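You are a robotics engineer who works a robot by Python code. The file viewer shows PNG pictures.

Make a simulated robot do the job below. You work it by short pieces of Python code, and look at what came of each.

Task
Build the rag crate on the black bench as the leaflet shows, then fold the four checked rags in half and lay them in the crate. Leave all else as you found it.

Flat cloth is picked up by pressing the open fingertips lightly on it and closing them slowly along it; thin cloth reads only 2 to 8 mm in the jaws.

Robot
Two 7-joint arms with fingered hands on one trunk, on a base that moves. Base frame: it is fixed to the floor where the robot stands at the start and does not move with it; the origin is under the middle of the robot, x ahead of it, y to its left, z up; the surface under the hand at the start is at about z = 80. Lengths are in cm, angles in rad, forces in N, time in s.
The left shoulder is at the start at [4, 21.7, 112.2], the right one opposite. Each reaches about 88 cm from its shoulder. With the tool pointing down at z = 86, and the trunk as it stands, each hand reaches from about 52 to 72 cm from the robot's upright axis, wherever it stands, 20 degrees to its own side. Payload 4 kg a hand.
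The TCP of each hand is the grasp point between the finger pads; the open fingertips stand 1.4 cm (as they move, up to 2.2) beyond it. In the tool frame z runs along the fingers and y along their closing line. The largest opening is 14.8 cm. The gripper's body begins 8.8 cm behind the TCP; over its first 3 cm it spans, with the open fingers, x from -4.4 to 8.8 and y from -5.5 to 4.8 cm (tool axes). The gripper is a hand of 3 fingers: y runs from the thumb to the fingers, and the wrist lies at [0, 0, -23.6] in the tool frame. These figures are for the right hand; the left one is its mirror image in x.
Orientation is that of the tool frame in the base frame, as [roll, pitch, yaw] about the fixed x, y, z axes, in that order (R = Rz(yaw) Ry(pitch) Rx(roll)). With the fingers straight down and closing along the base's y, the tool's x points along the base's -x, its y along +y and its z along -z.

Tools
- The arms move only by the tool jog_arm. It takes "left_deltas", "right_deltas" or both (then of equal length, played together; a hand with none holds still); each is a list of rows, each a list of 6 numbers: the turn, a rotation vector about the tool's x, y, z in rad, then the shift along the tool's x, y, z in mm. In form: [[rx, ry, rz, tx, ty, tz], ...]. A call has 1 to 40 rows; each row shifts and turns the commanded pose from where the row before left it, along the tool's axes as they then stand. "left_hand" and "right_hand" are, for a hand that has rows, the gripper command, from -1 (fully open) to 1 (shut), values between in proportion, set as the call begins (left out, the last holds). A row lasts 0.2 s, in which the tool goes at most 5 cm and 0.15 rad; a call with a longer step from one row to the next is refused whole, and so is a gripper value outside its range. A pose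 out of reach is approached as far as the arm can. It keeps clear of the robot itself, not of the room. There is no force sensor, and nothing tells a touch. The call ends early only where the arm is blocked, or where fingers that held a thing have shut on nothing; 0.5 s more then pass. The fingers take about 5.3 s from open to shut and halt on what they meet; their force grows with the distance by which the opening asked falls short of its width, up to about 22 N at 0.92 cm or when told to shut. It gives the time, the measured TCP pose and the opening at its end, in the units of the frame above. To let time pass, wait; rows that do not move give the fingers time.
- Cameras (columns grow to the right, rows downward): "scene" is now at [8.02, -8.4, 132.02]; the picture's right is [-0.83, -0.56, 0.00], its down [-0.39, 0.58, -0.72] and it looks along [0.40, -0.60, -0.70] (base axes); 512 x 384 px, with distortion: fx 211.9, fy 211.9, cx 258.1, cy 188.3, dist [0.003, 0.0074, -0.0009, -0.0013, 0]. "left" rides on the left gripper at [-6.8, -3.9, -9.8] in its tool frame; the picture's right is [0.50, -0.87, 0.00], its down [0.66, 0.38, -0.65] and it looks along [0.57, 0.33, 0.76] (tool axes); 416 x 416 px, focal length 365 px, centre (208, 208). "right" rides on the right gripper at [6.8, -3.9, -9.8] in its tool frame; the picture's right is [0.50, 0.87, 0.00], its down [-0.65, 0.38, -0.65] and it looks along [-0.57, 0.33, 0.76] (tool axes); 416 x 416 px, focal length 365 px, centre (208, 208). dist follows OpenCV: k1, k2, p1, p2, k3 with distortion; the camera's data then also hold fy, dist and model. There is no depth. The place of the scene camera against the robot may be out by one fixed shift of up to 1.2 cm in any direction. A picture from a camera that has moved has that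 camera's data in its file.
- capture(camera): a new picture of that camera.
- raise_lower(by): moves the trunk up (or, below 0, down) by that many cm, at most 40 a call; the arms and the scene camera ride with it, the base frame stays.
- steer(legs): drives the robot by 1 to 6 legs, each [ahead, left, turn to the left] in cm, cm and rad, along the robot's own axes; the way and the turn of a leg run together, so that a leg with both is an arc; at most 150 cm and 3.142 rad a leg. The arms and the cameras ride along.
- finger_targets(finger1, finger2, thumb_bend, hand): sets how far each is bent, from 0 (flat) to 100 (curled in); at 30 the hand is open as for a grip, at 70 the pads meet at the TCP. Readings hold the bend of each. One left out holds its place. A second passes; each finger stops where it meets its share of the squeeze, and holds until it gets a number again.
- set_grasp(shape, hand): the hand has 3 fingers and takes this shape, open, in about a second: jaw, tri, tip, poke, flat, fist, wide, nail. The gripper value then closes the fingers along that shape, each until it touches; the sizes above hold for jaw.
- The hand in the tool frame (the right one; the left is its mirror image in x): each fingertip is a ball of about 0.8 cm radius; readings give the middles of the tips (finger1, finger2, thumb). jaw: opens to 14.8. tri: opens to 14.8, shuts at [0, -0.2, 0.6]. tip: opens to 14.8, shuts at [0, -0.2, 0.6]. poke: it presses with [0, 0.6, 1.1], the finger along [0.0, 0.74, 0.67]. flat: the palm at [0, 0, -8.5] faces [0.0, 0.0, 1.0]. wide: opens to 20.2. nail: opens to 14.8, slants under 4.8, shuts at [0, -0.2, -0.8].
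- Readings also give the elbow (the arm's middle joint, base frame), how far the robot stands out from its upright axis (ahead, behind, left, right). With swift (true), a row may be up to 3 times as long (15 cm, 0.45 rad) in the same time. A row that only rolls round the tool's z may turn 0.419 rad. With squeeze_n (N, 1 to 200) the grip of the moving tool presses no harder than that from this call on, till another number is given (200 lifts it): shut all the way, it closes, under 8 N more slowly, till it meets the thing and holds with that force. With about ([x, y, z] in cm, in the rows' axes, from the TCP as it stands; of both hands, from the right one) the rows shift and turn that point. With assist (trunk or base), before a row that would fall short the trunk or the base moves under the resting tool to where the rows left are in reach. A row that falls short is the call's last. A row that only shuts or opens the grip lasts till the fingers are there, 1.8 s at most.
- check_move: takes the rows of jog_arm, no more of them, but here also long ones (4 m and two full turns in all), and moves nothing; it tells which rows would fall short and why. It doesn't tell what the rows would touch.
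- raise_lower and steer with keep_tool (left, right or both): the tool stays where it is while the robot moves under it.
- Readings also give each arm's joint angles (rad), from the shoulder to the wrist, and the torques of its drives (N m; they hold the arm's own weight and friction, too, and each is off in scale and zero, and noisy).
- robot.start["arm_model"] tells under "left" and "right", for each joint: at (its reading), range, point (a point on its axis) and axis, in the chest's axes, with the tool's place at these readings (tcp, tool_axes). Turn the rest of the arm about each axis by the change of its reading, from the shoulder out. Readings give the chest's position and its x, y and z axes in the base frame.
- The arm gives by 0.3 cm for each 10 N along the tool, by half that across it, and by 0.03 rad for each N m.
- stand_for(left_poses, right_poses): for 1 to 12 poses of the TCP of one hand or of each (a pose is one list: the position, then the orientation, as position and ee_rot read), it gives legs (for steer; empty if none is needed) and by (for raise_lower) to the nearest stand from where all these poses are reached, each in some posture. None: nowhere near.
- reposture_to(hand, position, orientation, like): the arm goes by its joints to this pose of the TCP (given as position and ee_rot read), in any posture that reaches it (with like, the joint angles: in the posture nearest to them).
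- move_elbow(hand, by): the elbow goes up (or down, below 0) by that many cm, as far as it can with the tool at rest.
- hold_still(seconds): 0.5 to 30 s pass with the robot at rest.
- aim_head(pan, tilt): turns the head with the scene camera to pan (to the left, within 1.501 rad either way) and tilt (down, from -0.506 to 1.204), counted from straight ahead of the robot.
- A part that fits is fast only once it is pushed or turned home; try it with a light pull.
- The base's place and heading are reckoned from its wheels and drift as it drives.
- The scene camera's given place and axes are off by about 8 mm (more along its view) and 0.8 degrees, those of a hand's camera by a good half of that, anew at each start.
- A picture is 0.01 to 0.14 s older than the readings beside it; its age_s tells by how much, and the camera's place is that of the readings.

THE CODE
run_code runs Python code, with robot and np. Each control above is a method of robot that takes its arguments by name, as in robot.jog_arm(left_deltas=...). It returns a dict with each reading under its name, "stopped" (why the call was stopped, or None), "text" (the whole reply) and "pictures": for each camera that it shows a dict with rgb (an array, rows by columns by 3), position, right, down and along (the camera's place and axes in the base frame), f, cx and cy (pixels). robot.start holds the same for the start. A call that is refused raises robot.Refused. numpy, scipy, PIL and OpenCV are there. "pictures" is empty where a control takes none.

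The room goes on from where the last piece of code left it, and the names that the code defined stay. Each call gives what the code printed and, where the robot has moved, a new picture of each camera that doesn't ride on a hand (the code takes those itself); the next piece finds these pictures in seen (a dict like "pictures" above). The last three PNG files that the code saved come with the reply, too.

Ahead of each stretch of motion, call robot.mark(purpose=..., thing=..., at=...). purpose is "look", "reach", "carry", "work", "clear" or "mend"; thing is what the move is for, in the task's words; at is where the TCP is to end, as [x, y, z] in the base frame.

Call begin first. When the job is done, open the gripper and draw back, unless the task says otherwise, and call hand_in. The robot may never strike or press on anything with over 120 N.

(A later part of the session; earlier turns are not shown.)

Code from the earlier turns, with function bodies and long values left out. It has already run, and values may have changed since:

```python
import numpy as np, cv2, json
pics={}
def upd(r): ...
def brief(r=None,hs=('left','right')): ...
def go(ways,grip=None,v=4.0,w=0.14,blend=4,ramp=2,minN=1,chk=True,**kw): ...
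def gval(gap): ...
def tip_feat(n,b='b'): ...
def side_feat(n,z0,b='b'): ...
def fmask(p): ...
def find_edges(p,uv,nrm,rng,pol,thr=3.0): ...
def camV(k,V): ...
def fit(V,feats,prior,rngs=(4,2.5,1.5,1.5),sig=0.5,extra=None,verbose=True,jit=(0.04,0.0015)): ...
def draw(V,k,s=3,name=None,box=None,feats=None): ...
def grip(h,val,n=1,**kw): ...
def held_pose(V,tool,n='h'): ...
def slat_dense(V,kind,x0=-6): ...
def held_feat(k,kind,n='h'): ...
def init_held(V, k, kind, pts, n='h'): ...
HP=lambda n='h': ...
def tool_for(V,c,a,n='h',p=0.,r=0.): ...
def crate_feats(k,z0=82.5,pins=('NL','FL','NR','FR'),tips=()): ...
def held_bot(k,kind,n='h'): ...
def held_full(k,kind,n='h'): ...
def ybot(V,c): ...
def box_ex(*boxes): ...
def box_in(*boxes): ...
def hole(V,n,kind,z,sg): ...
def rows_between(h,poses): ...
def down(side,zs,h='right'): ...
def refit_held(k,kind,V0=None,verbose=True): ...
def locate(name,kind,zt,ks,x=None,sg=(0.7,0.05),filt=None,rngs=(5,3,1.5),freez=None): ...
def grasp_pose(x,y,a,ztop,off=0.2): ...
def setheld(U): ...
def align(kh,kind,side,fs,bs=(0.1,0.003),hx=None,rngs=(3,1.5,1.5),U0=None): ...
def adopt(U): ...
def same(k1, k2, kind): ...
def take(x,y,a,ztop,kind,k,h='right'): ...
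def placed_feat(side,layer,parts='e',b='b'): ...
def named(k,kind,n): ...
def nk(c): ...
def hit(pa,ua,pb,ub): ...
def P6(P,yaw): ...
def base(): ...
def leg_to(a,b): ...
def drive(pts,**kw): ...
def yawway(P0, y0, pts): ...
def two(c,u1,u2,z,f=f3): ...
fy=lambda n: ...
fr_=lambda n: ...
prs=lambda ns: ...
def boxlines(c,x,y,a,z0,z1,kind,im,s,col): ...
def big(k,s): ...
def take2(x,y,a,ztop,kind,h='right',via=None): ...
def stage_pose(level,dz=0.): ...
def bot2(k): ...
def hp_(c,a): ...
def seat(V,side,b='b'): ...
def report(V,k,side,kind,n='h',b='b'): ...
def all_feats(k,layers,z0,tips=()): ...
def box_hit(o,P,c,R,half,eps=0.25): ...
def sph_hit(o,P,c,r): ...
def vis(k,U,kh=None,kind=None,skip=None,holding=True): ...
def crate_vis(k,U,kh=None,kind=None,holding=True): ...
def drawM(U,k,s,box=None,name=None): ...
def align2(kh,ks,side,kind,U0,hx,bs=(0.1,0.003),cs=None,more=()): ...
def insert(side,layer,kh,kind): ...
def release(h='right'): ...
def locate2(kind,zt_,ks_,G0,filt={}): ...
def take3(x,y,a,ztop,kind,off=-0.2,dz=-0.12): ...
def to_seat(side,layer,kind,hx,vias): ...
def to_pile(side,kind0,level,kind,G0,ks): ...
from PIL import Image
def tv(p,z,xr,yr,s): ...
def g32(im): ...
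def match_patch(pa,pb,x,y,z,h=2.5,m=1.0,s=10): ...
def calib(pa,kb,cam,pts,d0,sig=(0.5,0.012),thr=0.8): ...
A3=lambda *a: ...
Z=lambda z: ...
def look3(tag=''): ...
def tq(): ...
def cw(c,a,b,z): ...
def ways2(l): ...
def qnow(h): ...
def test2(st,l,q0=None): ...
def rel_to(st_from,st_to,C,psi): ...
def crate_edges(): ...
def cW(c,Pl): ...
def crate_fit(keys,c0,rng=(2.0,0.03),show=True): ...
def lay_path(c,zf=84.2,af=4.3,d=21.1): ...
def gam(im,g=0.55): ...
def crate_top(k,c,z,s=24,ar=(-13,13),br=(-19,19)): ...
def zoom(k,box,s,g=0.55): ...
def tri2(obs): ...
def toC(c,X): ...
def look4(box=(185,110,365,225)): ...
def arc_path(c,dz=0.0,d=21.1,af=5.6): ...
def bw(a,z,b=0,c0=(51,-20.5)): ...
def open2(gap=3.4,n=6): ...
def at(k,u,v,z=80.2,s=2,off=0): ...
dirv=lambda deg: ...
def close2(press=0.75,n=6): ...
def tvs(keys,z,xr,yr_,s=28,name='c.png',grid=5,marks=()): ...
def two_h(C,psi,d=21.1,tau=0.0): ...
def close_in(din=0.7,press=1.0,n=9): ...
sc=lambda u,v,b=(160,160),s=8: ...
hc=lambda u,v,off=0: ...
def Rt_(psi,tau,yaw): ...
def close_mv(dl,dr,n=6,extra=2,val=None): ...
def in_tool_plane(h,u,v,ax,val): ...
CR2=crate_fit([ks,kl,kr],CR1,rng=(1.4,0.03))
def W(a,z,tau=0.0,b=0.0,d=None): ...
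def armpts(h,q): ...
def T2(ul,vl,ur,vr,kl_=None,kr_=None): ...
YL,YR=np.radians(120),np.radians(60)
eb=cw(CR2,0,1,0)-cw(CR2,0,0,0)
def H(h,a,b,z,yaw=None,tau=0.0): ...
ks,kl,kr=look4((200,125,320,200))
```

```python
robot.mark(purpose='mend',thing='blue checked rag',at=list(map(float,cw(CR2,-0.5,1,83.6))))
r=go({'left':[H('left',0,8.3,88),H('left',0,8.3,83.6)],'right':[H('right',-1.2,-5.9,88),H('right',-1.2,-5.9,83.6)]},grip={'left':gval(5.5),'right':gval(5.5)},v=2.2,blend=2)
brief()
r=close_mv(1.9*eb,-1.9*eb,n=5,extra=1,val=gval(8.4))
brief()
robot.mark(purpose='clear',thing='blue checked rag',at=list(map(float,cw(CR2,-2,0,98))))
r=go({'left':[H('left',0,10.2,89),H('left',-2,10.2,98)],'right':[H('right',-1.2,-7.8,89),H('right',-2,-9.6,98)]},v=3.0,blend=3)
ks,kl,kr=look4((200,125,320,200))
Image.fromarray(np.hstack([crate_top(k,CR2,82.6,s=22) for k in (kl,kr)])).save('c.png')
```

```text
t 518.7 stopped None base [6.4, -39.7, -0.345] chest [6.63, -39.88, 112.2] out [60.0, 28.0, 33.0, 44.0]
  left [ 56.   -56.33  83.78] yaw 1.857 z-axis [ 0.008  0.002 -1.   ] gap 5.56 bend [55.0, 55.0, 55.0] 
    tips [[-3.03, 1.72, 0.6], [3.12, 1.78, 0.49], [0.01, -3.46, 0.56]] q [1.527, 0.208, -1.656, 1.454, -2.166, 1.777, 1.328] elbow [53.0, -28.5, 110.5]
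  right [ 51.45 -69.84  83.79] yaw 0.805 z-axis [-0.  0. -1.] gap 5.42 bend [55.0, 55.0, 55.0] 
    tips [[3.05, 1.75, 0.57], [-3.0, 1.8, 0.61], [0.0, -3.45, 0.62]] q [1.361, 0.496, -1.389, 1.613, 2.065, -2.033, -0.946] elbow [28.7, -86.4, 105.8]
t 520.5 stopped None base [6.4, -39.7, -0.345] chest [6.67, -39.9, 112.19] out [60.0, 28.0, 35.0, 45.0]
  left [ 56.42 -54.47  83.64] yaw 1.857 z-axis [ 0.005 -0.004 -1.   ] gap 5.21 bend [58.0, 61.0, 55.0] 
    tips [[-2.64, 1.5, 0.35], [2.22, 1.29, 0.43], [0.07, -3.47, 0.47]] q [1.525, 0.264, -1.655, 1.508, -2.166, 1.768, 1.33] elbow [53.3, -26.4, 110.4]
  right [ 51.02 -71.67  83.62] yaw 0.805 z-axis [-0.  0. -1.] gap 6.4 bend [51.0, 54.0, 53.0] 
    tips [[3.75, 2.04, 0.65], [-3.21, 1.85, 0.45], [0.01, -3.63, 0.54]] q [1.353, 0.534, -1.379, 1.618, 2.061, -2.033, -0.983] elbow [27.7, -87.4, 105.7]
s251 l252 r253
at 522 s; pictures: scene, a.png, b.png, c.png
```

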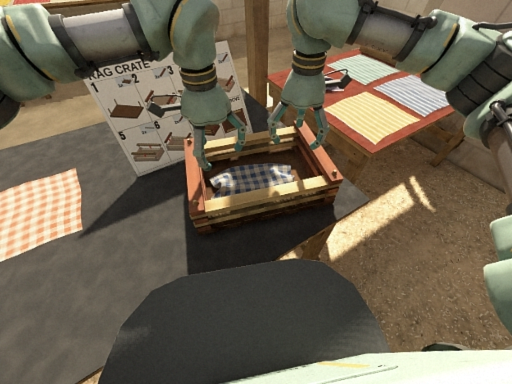

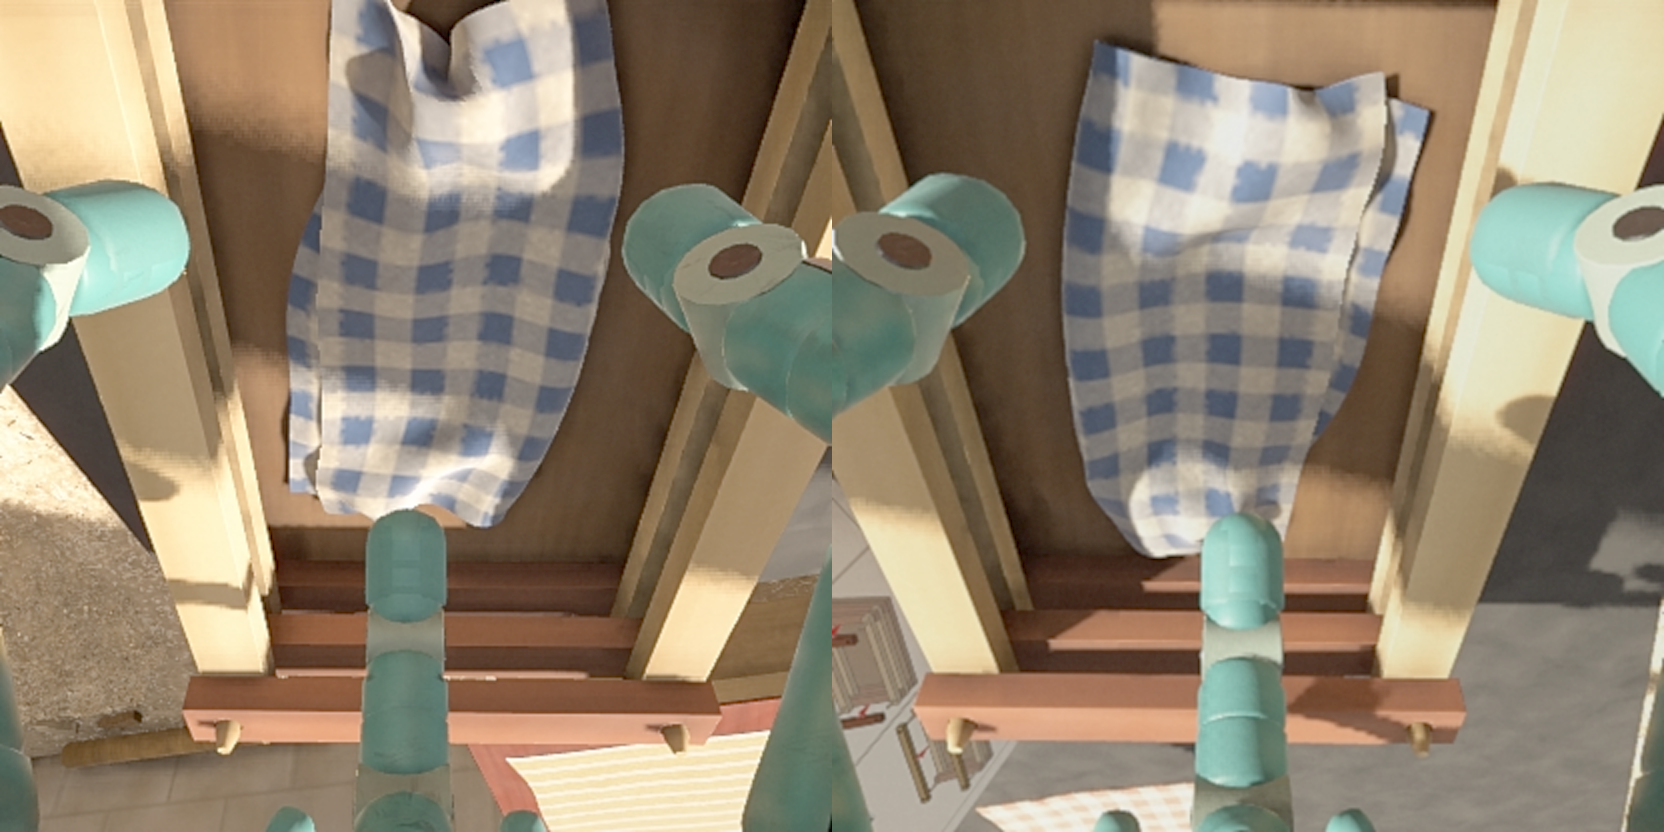

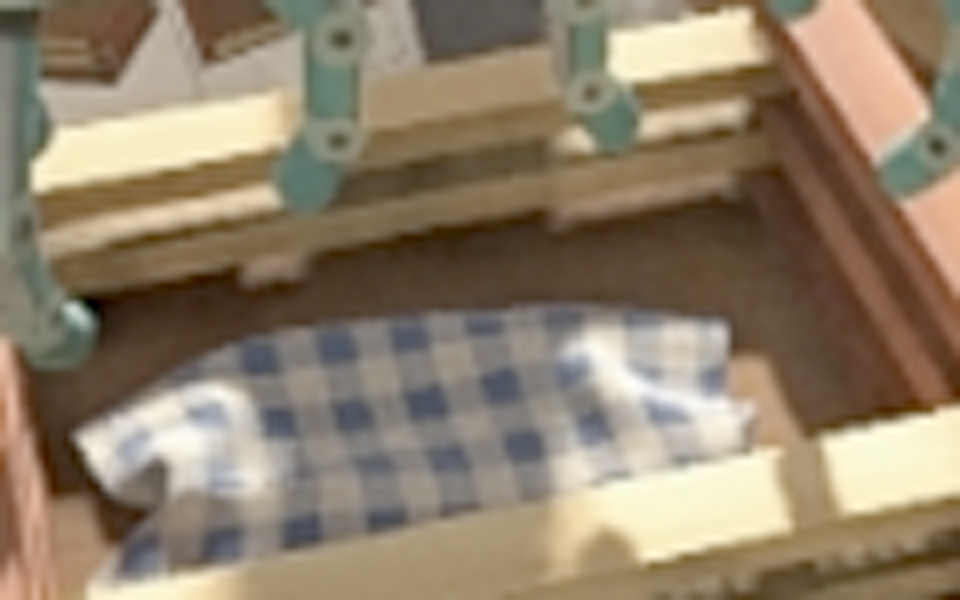

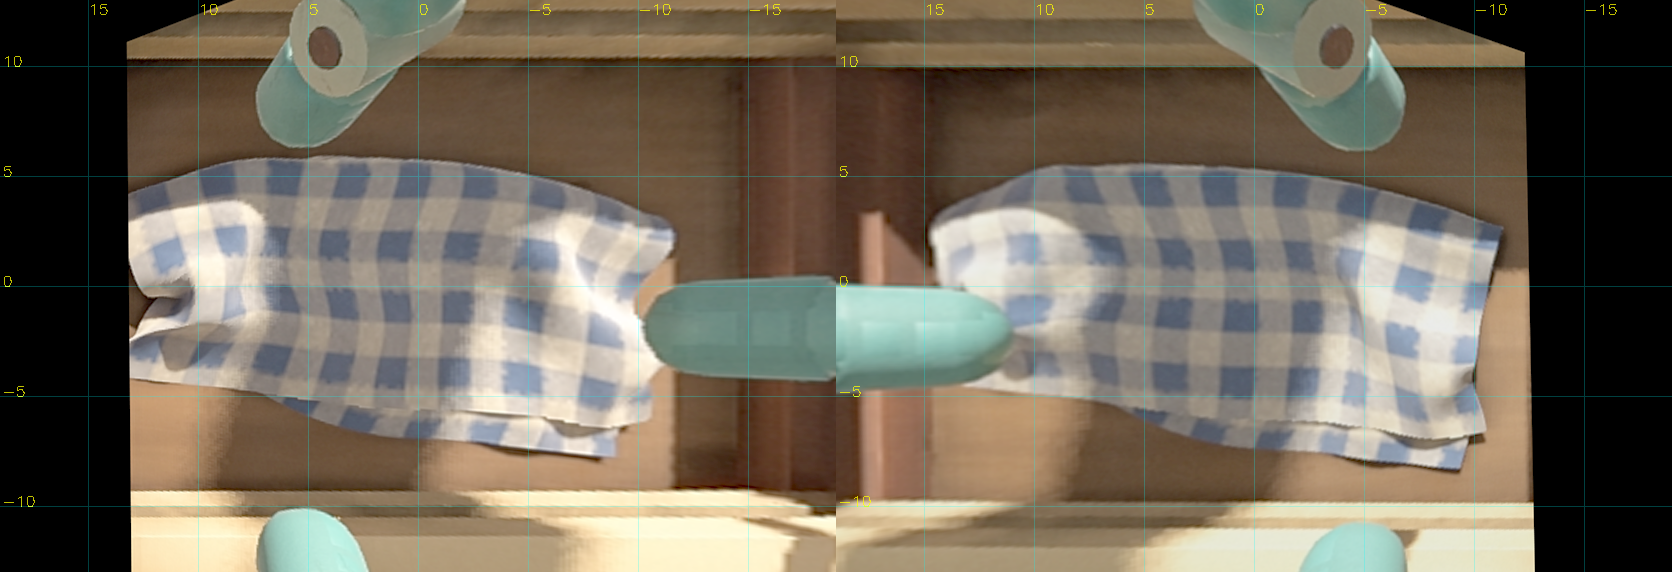

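```python
robot.mark(purpose='mend',thing='blue checked rag',at=list(map(float,cw(CR2,-0.5,10.4,83.8))))
r=go({'left':[H('left',-0.5,10.4,88),H('left',-0.5,10.4,83.78)]},grip={'left':gval(4.6)},v=2.2,blend=2,squeeze_n=200)
brief(hs=('left',))
ks=nk('scene'); im1=zoom(ks,(200,150,280,205),10,0.6)
r=upd(robot.finger_targets(finger1=46,thumb_bend=46,hand='left'))
brief(hs=('left',))
ks=nk('scene'); im2=zoom(ks,(200,150,280,205),10,0.6)
Image.fromarray(np.hstack([im1,im2])).save('a.png')
```

```text
t 524.7 stopped None base [6.4, -39.7, -0.343] chest [6.68, -39.91, 112.16] out [60.0, 28.0, 35.0, 46.0]
  left [ 55.94 -54.17  83.81] yaw 1.856 z-axis [ 0.002 -0.001 -1.   ] gap 4.48 bend [58.0, 58.0, 58.0] 
    tips [[-2.7, 1.56, 0.53], [2.62, 1.48, 0.64], [0.03, -3.18, 0.58]] q [1.525, 0.272, -1.649, 1.534, -2.171, 1.778, 1.34] elbow [53.4, -26.1, 110.4]
t 525.5 stopped None base [6.4, -39.7, -0.345] chest [6.69, -39.91, 112.16] out [60.0, 28.0, 35.0, 46.0]
  left [ 56.   -54.13  83.78] yaw 1.857 z-axis [ 0.002 -0.001 -1.   ] gap 7.49 bend [46.0, 58.0, 47.0] 
    tips [[-4.53, 2.57, 0.62], [2.62, 1.48, 0.64], [0.0, -5.24, 0.63]] q [1.525, 0.274, -1.649, 1.532, -2.171, 1.778, 1.339] elbow [53.4, -26.1, 110.4]
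at 526 s; pictures: scene, a.png
```

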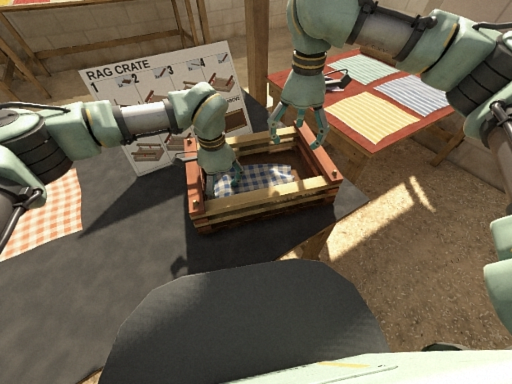

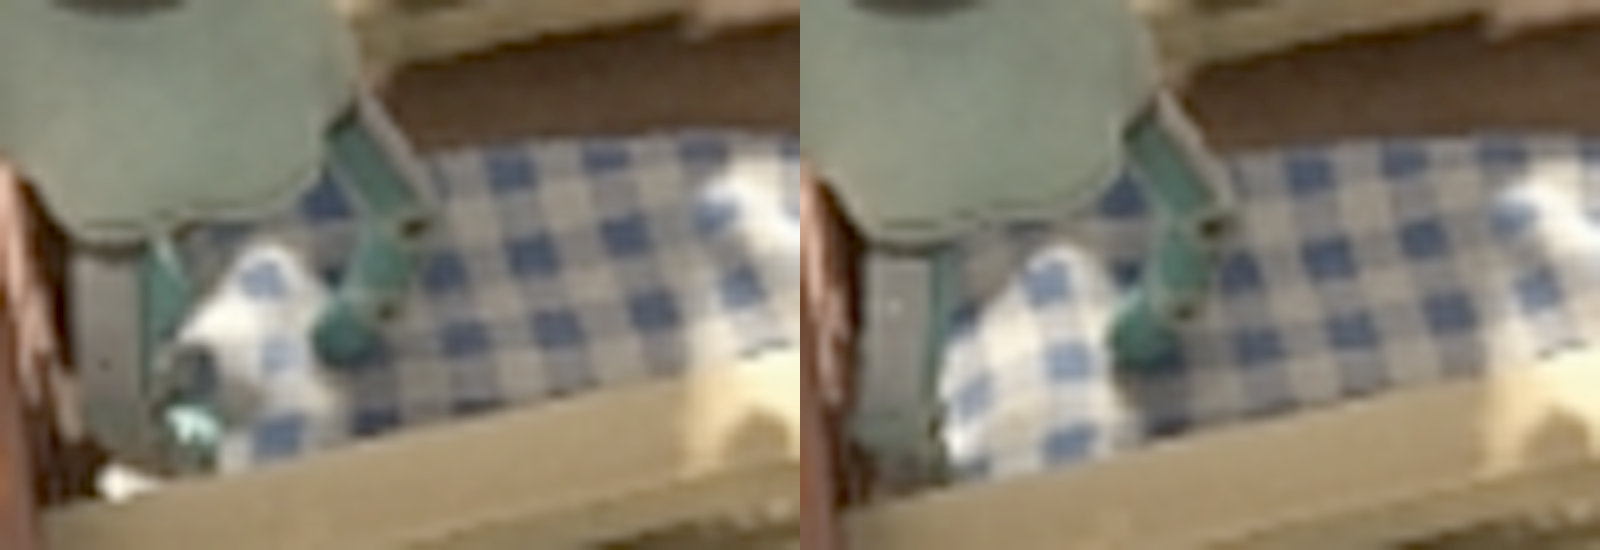

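```python
robot.mark(purpose='clear',thing='blue checked rag',at=list(map(float,cw(CR2,-2,10.4,98))))
r=go({'left':[H('left',-0.5,10.4,89),H('left',-2,10.8,98)]},v=3.0,blend=3)
ks,kl,kr=look4((200,125,320,200))
Image.fromarray(np.hstack([crate_top(k,CR2,82.6,s=22) for k in (kl,kr)])).save('c.png')
```

```text
s256 l257 r258
at 527 s; pictures: scene, a.png, b.png, c.png
```

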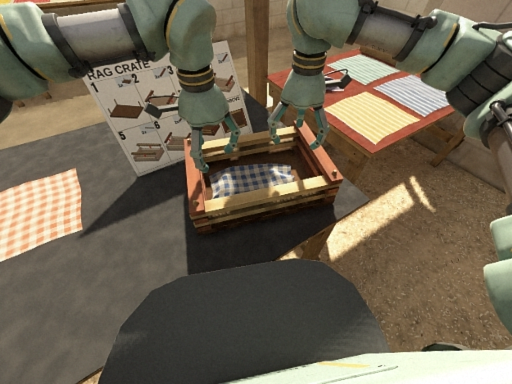

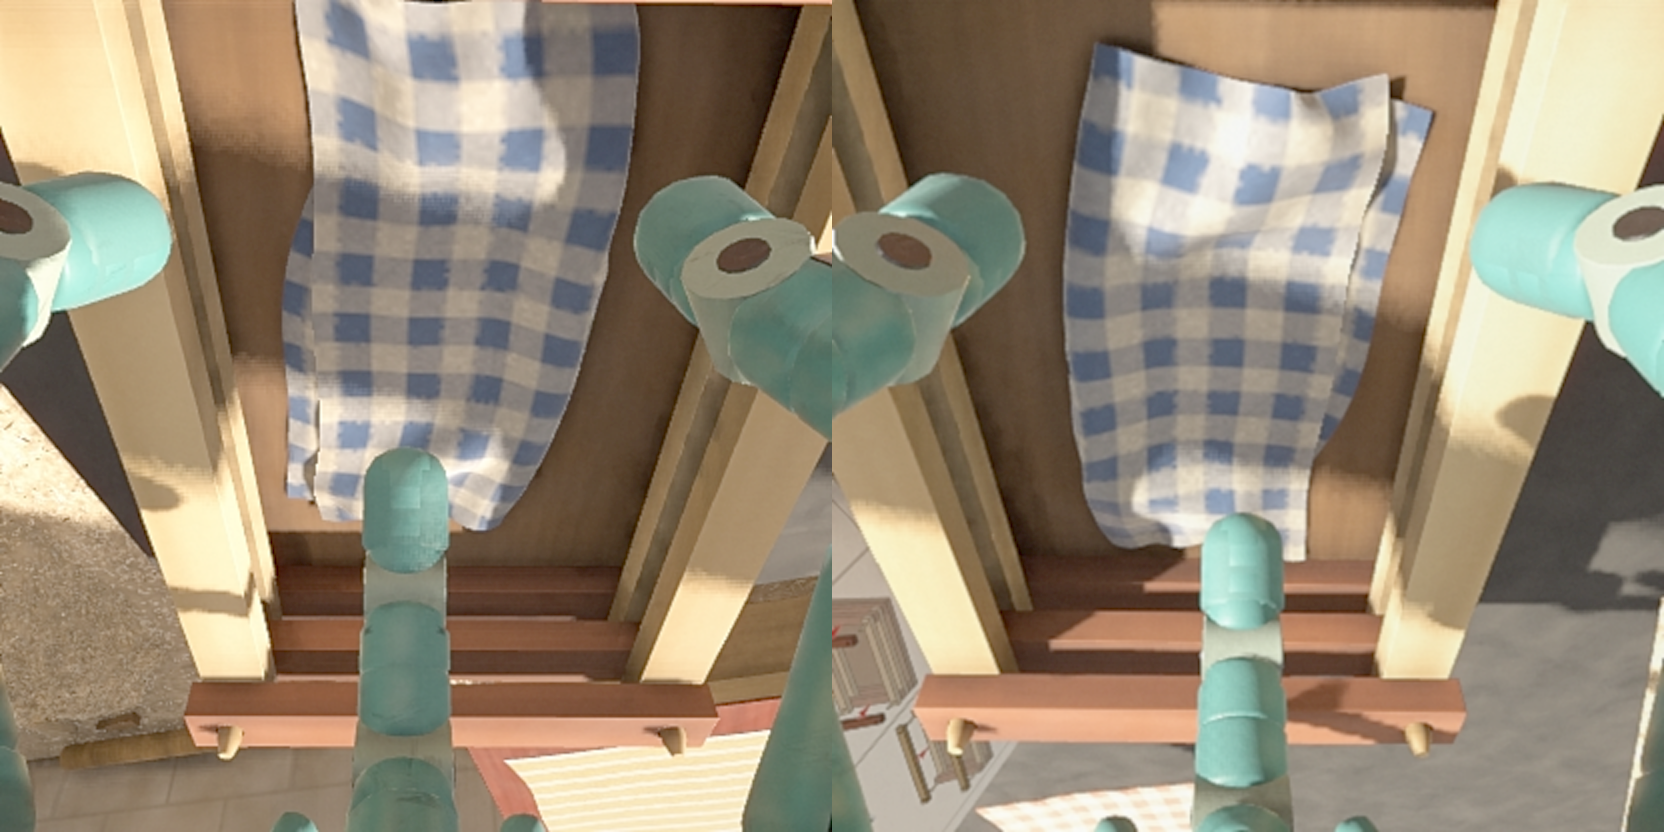

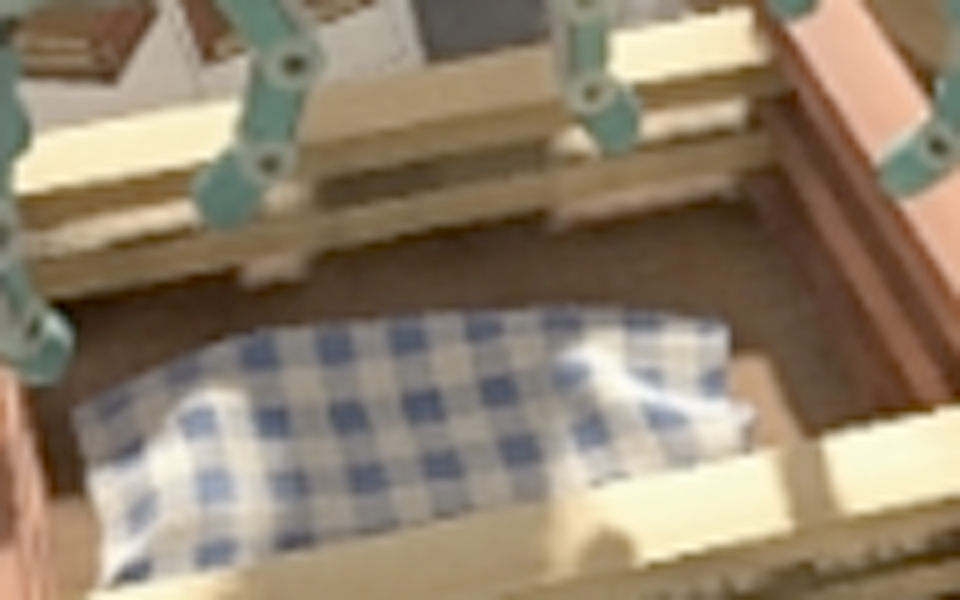

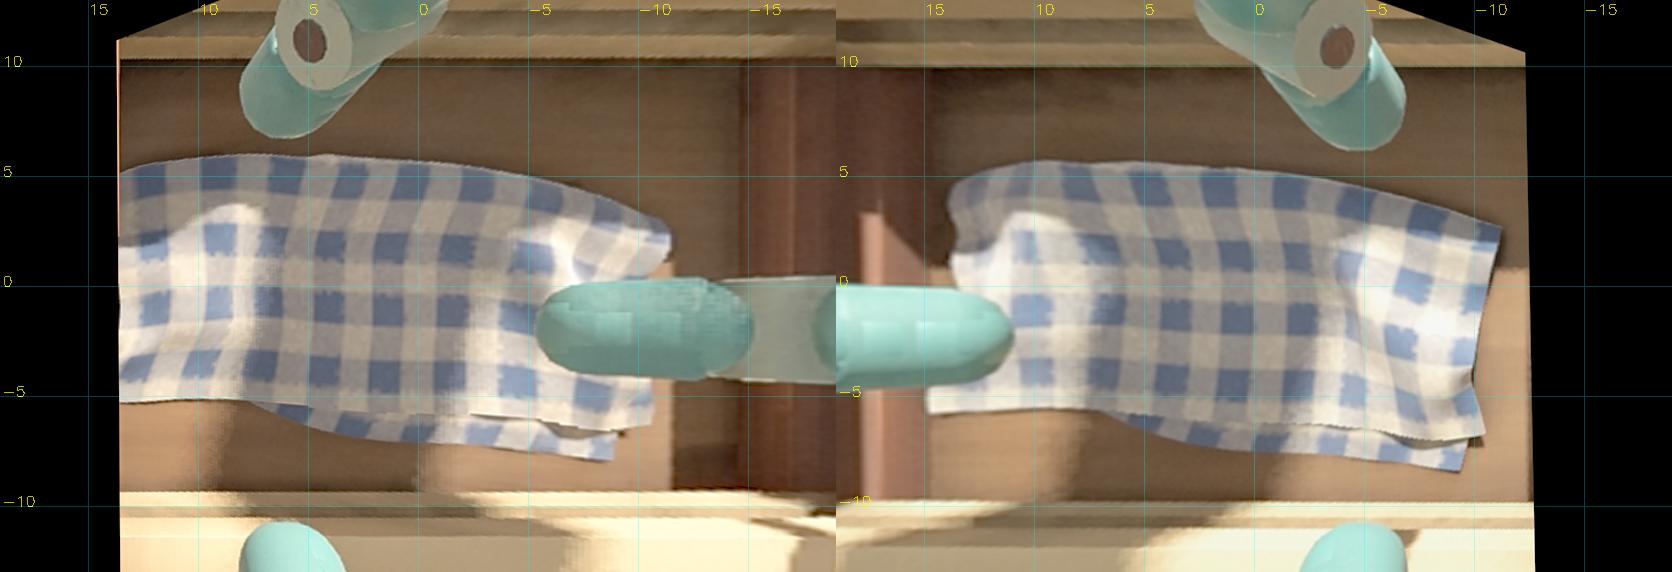

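```python
ks_=[k for k in pics if k.startswith('s') or 'scene' in k]
info=[(k,np.round(pics[k]['position'],0).tolist(),round(float(np.arctan2(pics[k]['along'][1],pics[k]['along'][0])),2),round(float(np.arcsin(-pics[k]['along'][2])),2)) for k in pics if pics[k]['rgb'].shape[1]==512]
last=None
for i in info:
    if last is None or i[1:]!=last[1:]: print(i)
    last=i
YL=YR=np.pi/2
for bx in (-6,-2,2):
    print(bx); test2((bx,25,0.05),[((43.6,25.2,81.4),0.054,20,0),((43.6,25.2,107),0.054,20,0)])
```

```text
('s0', [8.0, -8.0, 132.0], -0.98, 0.77)
('s1', [12.0, 1.0, 132.0], 0.1, 0.76)
('s2', [12.0, -5.0, 133.0], -0.5, 0.65)
('s3', [14.0, -27.0, 133.0], -0.5, 0.65)
('s26', [14.0, -17.0, 133.0], 0.55, 0.62)
('s27', [73.0, 117.0, 133.0], -0.59, 0.62)
('s28', [153.0, -13.0, 133.0], -2.98, 0.65)
('s36', [140.0, -28.0, 133.0], -2.97, 0.65)
('s47', [141.0, -28.0, 134.0], -2.96, 0.65)
('s50', [140.0, -28.0, 133.0], -2.97, 0.65)
('s61', [141.0, -28.0, 133.0], -2.96, 0.65)
('s64', [140.0, -28.0, 133.0], -2.97, 0.65)
('s67', [7.0, -14.0, 133.0], -0.47, 0.65)
('s69', [19.0, -22.0, 133.0], -0.38, 0.65)
('s120', [18.0, -17.0, 131.0], 0.07, 0.9)
('s134', [18.0, -17.0, 130.0], 0.07, 0.9)
('s140', [16.0, -43.0, 131.0], -0.51, 0.9)
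('s143', [16.0, -43.0, 131.0], -0.51, 0.91)
('s146', [16.0, -43.0, 131.0], -0.51, 0.9)
('s149', [16.0, -43.0, 131.0], -0.51, 0.91)
('s152', [18.0, -22.0, 131.0], -0.05, 0.91)
('s155', [17.0, -22.0, 131.0], -0.05, 0.9)
('s158', [18.0, -22.0, 131.0], -0.05, 0.9)
('s161', [17.0, -22.0, 131.0], -0.05, 0.9)
('s168', [18.0, -22.0, 131.0], -0.05, 0.9)
('s171', [17.0, -22.0, 131.0], -0.05, 0.9)
('s174', [18.0, -22.0, 131.0], -0.05, 0.9)
('s177', [17.0, -22.0, 131.0], -0.05, 0.9)
('s183', [17.0, -22.0, 132.0], -0.05, 0.9)
('s189', [17.0, -22.0, 133.0], -0.05, 0.9)
('s198', [18.0, -22.0, 133.0], -0.05, 0.9)
('s201', [17.0, -22.0, 133.0], -0.05, 0.9)
('s212', [17.0, -22.0, 132.0], -0.05, 0.9)
('s215', [17.0, -45.0, 131.0], -0.49, 0.9)
('s218', [16.0, -45.0, 131.0], -0.49, 0.9)
('s224', [17.0, -45.0, 131.0], -0.49, 0.91)
('s227', [16.0, -45.0, 131.0], -0.49, 0.9)
('s230', [17.0, -45.0, 131.0], -0.49, 0.91)
('s233', [16.0, -45.0, 131.0], -0.49, 0.9)
('s236', [17.0, -45.0, 131.0], -0.49, 0.91)
('s251', [17.0, -45.0, 131.0], -0.49, 0.9)
('s254', [17.0, -45.0, 131.0], -0.49, 0.91)
-6
left [43.1 35.2 81.4] [ 1.53  0.4  -1.75  1.67 -2.12  1.65  0.79] 0.0
left [ 43.1  35.2 107. ] [ 2.    0.37 -1.65  1.53 -1.86  2.05  0.48] 0.0
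right [44.1 15.2 81.4] [ 1.26  0.5  -1.35  1.71  2.01 -2.07 -1.28] 0.0
right [ 44.1  15.2 107. ] [ 1.89  0.47 -1.47  1.57  2.69 -2.27 -1.17] 0.0
-2
left [43.1 35.2 81.4] [ 1.53  0.44 -1.76  1.84 -2.16  1.66  0.92] 0.0
left [ 43.1  35.2 107. ] [ 2.    0.42 -1.6   1.7  -1.85  2.05  0.61] 0.0
right [44.1 15.2 81.4] [ 1.25  0.54 -1.37  1.88  2.03 -2.08 -1.14] 0.0
right [ 44.1  15.2 107. ] [ 1.9   0.51 -1.45  1.74  2.72 -2.24 -1.06] 0.0
2
left [43.1 35.2 81.4] [ 1.52  0.47 -1.76  2.   -2.2   1.68  1.04] 0.0
left [ 43.1  35.2 107. ] [ 2.    0.46 -1.54  1.86 -1.83  2.06  0.74] 0.0
right [44.1 15.2 81.4] [ 1.25  0.56 -1.4   2.04  2.03 -2.08 -1.01] 0.0
right [ 44.1  15.2 107. ] [ 1.92  0.54 -1.43  1.9   2.75 -2.21 -0.95] 0.0
at 527 s; pictures: none, as the robot has not moved
```

```python
robot.mark(purpose='reach',thing='red checked rag',at=[43.6,25.2,81.4])
r=drive([(-3,25,0.05)])
brief()
ks,kl,kr=look3()
tvs([ks],80.2,(24,94),(-22,46),s=14)
```

```text
[[-18.929  63.025   0.395]]
t 531.2 stopped None base [-3.5, 24.16, 0.068] chest [-2.7, 24.06, 112.16] out [60.0, 28.0, 35.0, 46.0]
  left [46.6  30.91 97.95] yaw 2.271 z-axis [-0.     0.003 -1.   ] gap 7.56 bend [46.0, 58.0, 47.0] 
    tips [[-4.61, 2.64, 0.63], [2.75, 1.48, 0.6], [0.0, -5.24, 0.63]] q [1.787, 0.284, -1.585, 1.569, -2.019, 1.979, 1.265] elbow [33.5, 55.9, 119.9]
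  right [50.14 10.92 97.97] yaw 1.229 z-axis [-0.  0. -1.] gap 8.36 bend [48.0, 47.0, 47.0] 
    tips [[4.32, 2.53, 0.59], [-4.34, 2.49, 0.55], [-0.06, -5.01, 0.56]] q [1.681, 0.581, -1.428, 1.628, 2.452, -2.206, -0.883] elbow [35.3, -12.4, 116.2]
s259 l260 r261
at 531 s; pictures: scene, a.png, b.png, c.png
```

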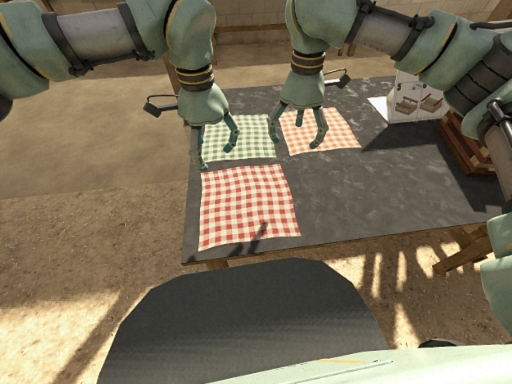

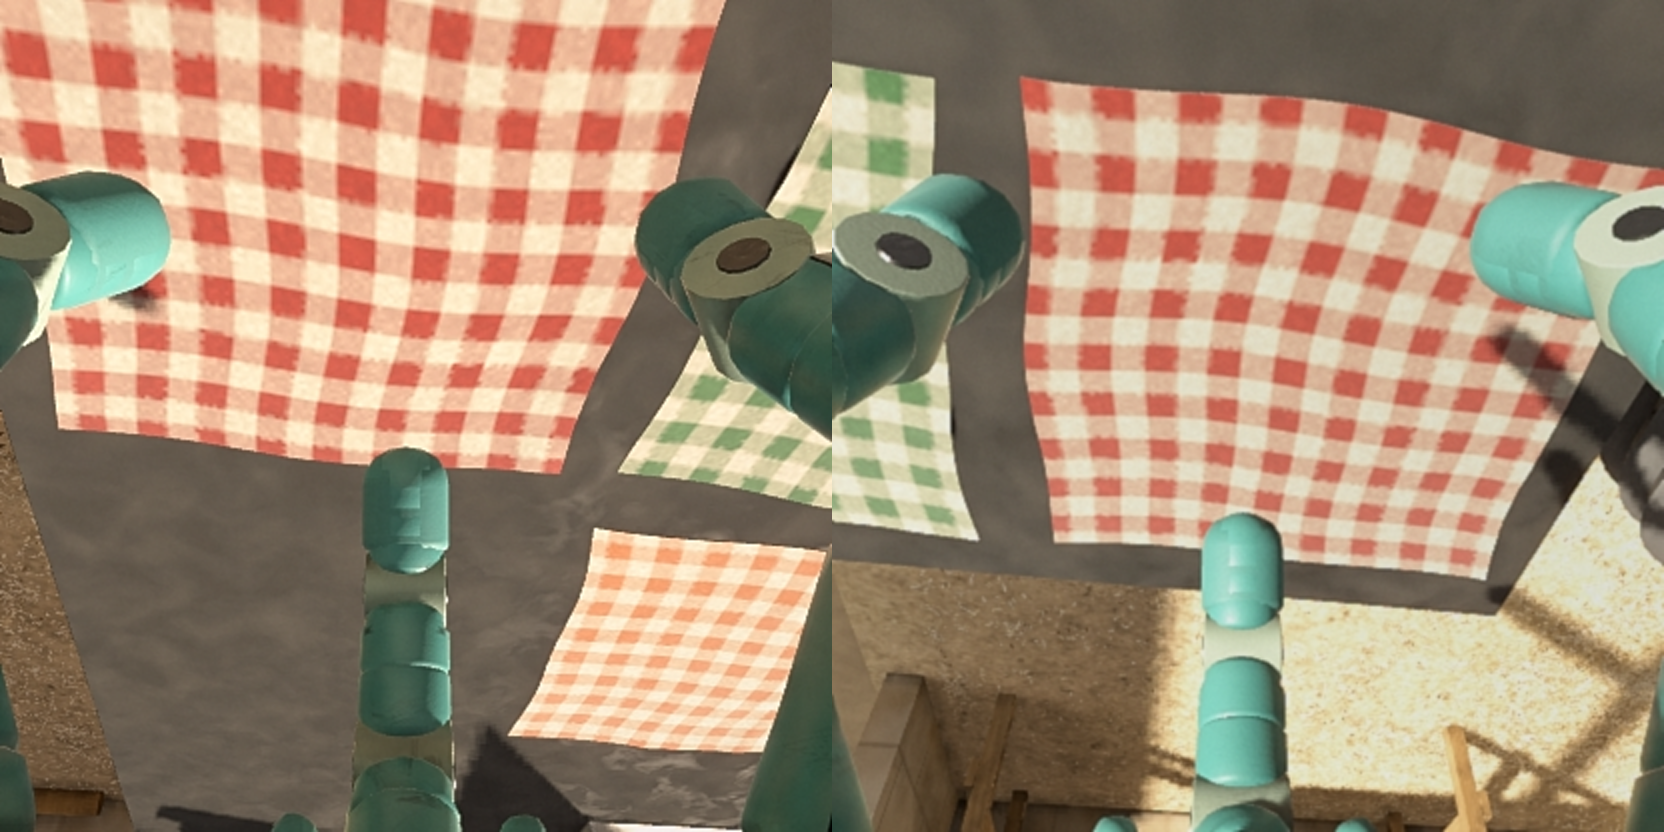

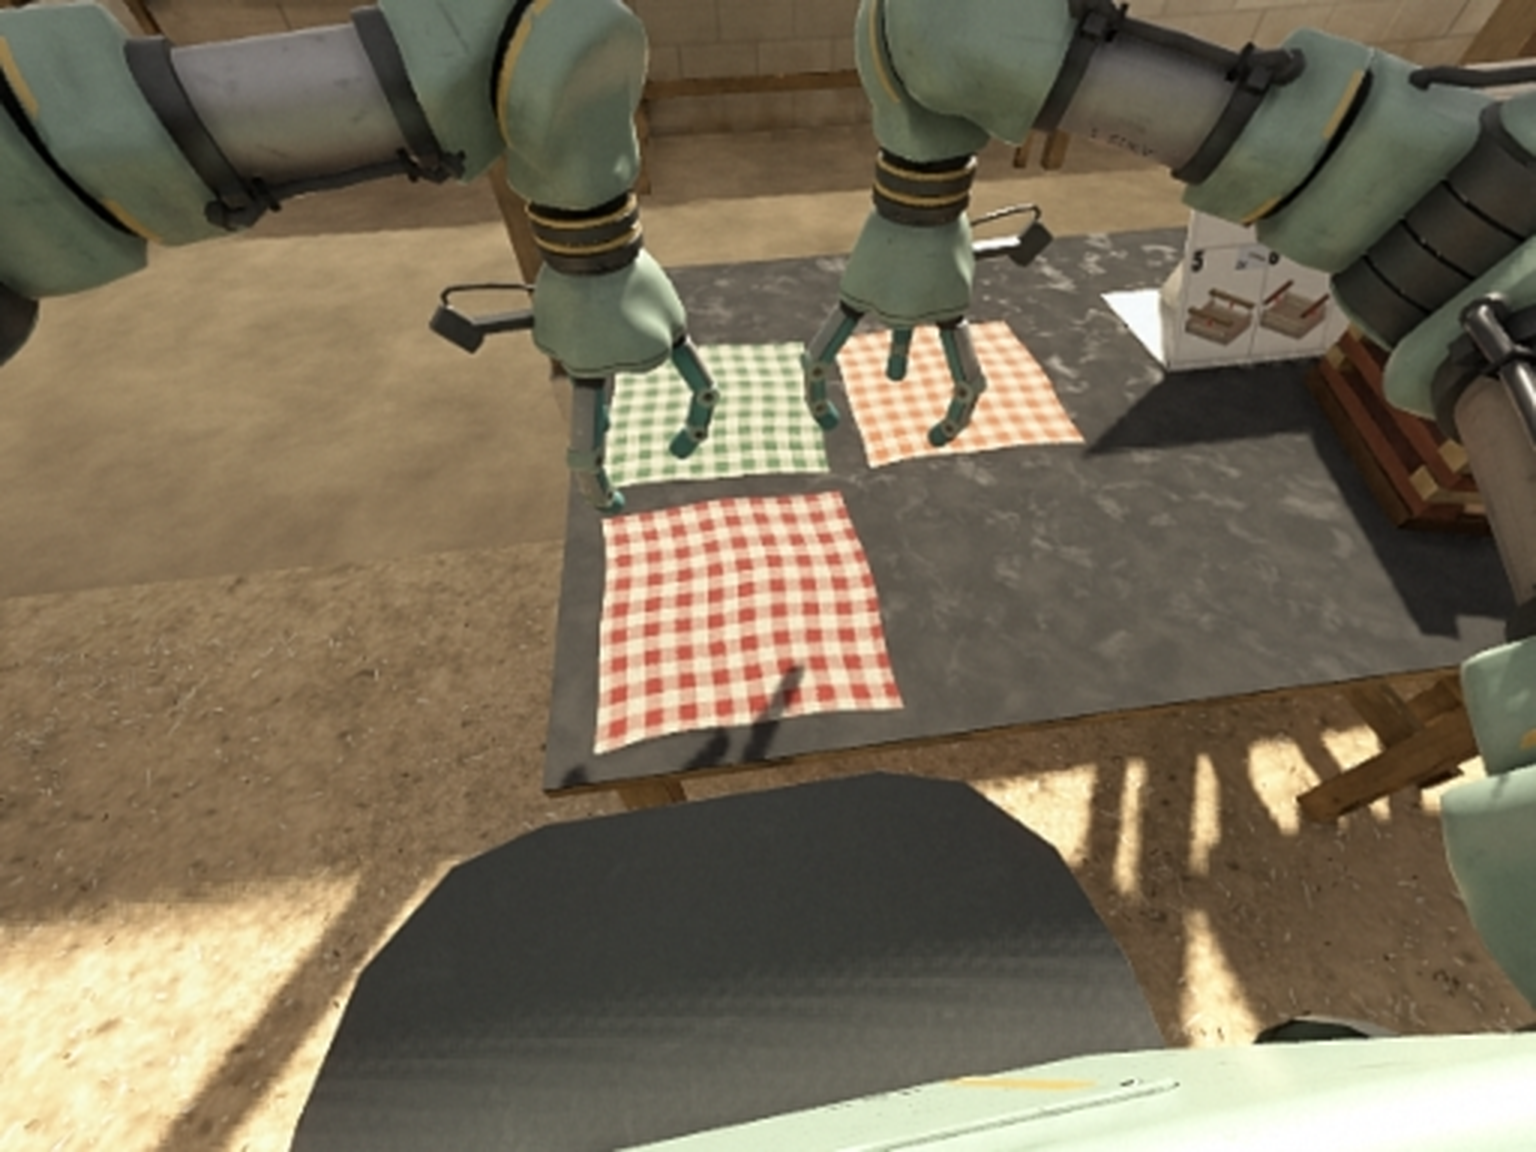

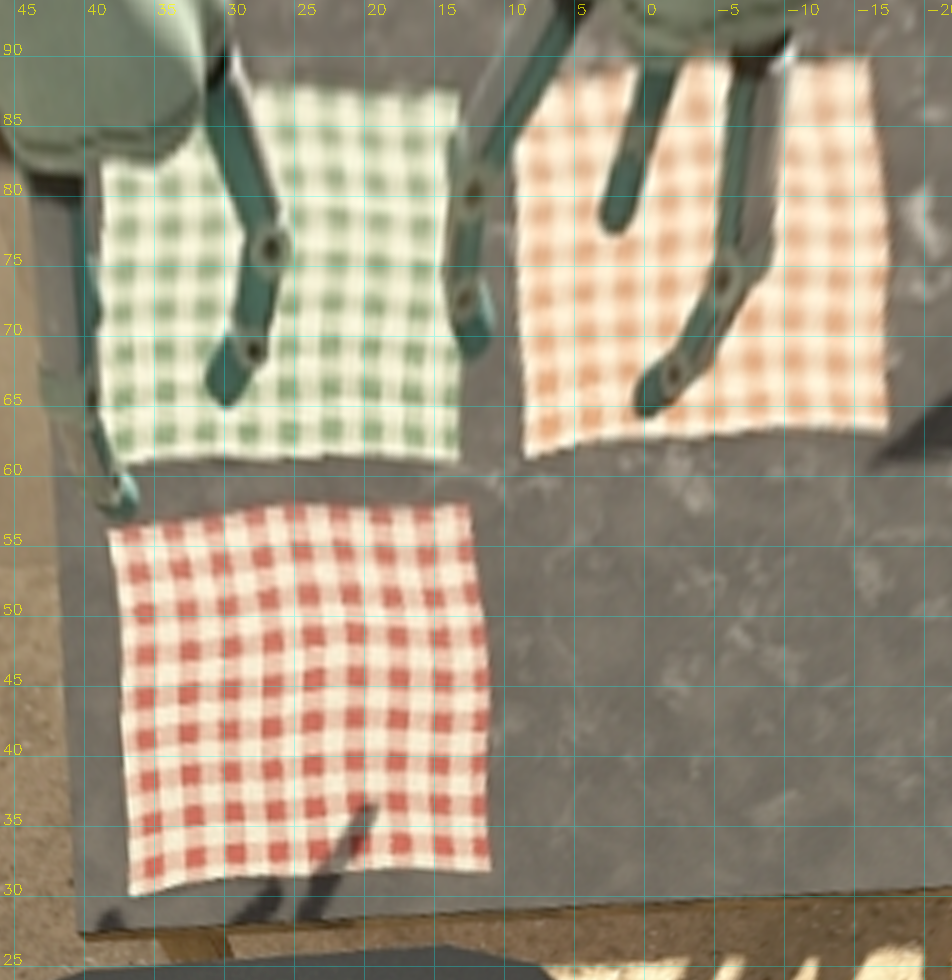

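```python
print('NR',at(kl,58,429).round(2),'FR',at(kl,561,474).round(2),at(kr,1020,77,off=832).round(2),'FL',at(kr,1055,541,off=832).round(2),'NL',at(kr,1486,579,off=832).round(2))
print(tri2([(kl,*hc(561,474)),(kr,*hc(1020,77,832))]))
print('green NR',at(kl,618,472).round(2),at(kr,933,77,off=832).round(2),'NL',at(kr,979,541,off=832).round(2))
print('orange NL',at(kl,594,528).round(2),'NR',at(kl,508,736).round(2))
tvs([kl,kr],80.2,(27,61),(7,42),s=24)
```

```text
NR [32.36 11.22 80.2 ] FR [58.52 12.59 80.2 ] [58.   12.47 80.2 ] FL [56.12 38.32 80.2 ] NL [29.78 36.83 80.2 ]
(array([58.27 , 12.556, 80.14 ]), np.float64(0.25705455503631985))
green NR [61.5  13.28 80.2 ] [61.04 13.07 80.2 ] NL [60.5  39.19 80.2 ]
orange NL [61.82  8.62 80.2 ] NR [ 63.85 -17.55  80.2 ]
at 531 s; pictures: c.png
```

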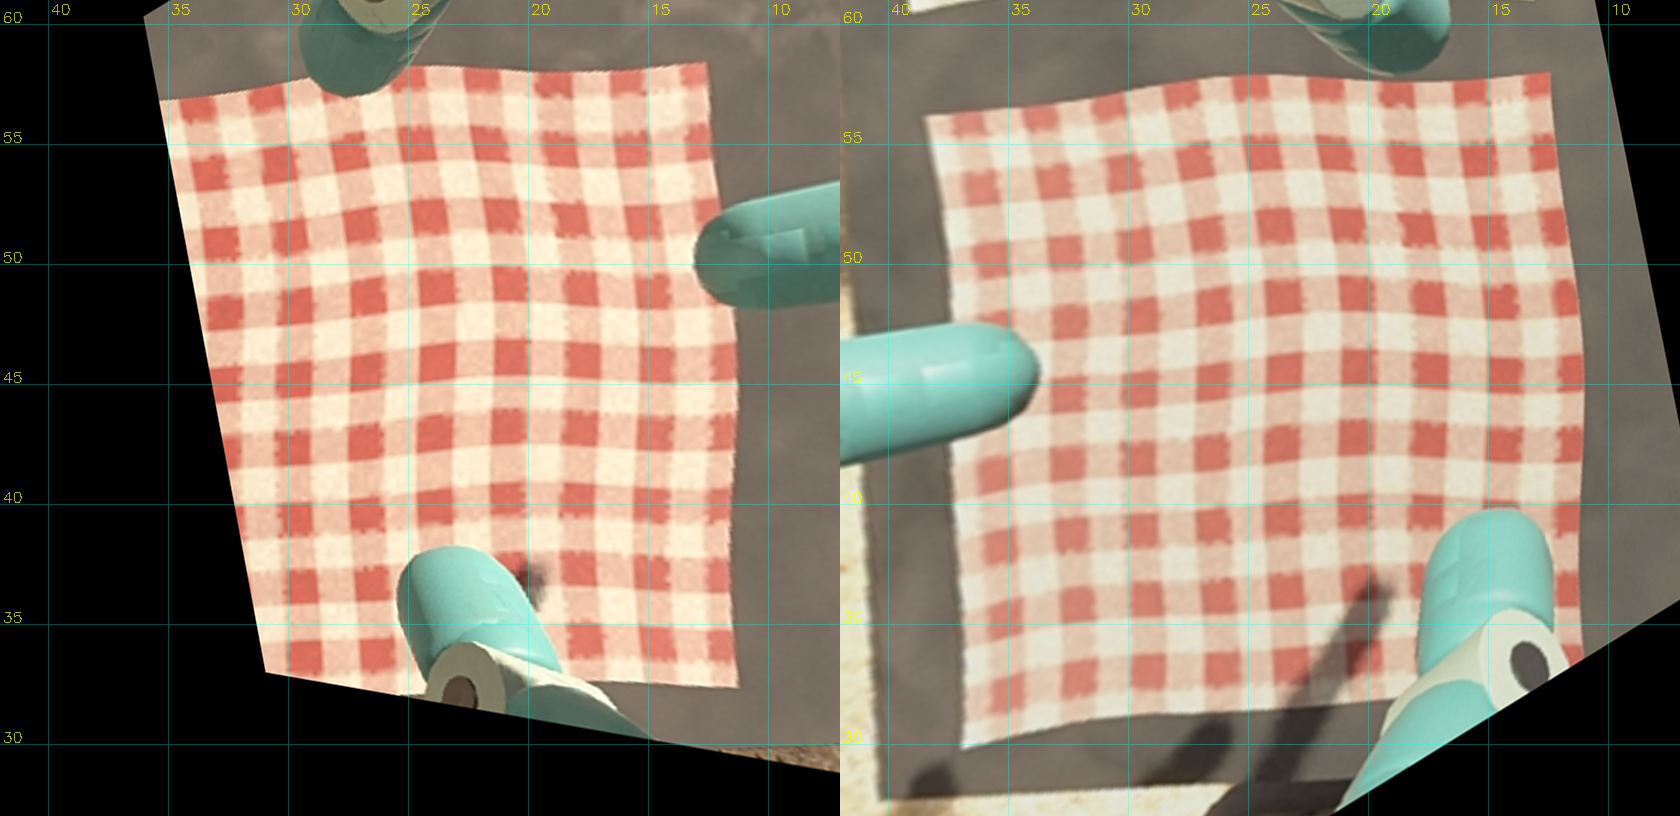

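```python
YL=YR=np.pi/2
RC=np.array([44.2,24.45]); RP=0.072; DSP=20.0
def B_(a,z,tau=0.0,b=0.0,d=None): return (cw((RC[0],RC[1],RP),a,b,z),RP,DSP if d is None else d,tau)
robot.mark(purpose='reach',thing='red checked rag',at=[44.2,24.45,81.45])
r=go(ways2([B_(0,85.5),B_(0,81.45)]),grip={'left':gval(3.4),'right':gval(3.4)},v=2.4,blend=2)
brief()
ks,kl,kr=look4((180,140,320,260))
```

```text
t 533.7 stopped None base [-3.51, 24.15, 0.068] chest [-2.86, 24.17, 112.23] out [54.0, 28.0, 40.0, 45.0]
  left [43.47 34.56 81.63] yaw 1.646 z-axis [ 0.002  0.    -1.   ] gap 3.53 bend [61.0, 61.0, 61.0] 
    tips [[-2.14, 1.34, 0.59], [2.13, 1.19, 0.61], [-0.01, -2.47, 0.62]] q [1.536, 0.401, -1.744, 1.768, -2.15, 1.669, 0.874] elbow [32.9, 60.1, 110.6]
  right [44.83 14.57 81.57] yaw 1.641 z-axis [ 0.001 -0.002 -1.   ] gap 3.5 bend [61.0, 61.0, 60.0] 
    tips [[2.26, 1.2, 0.5], [-2.04, 1.17, 0.66], [0.04, -2.47, 0.6]] q [1.241, 0.548, -1.328, 1.84, 2.035, -2.11, -1.175] elbow [34.5, -11.4, 102.4]
s262 l263 r264
at 534 s; pictures: scene, a.png, b.png
```

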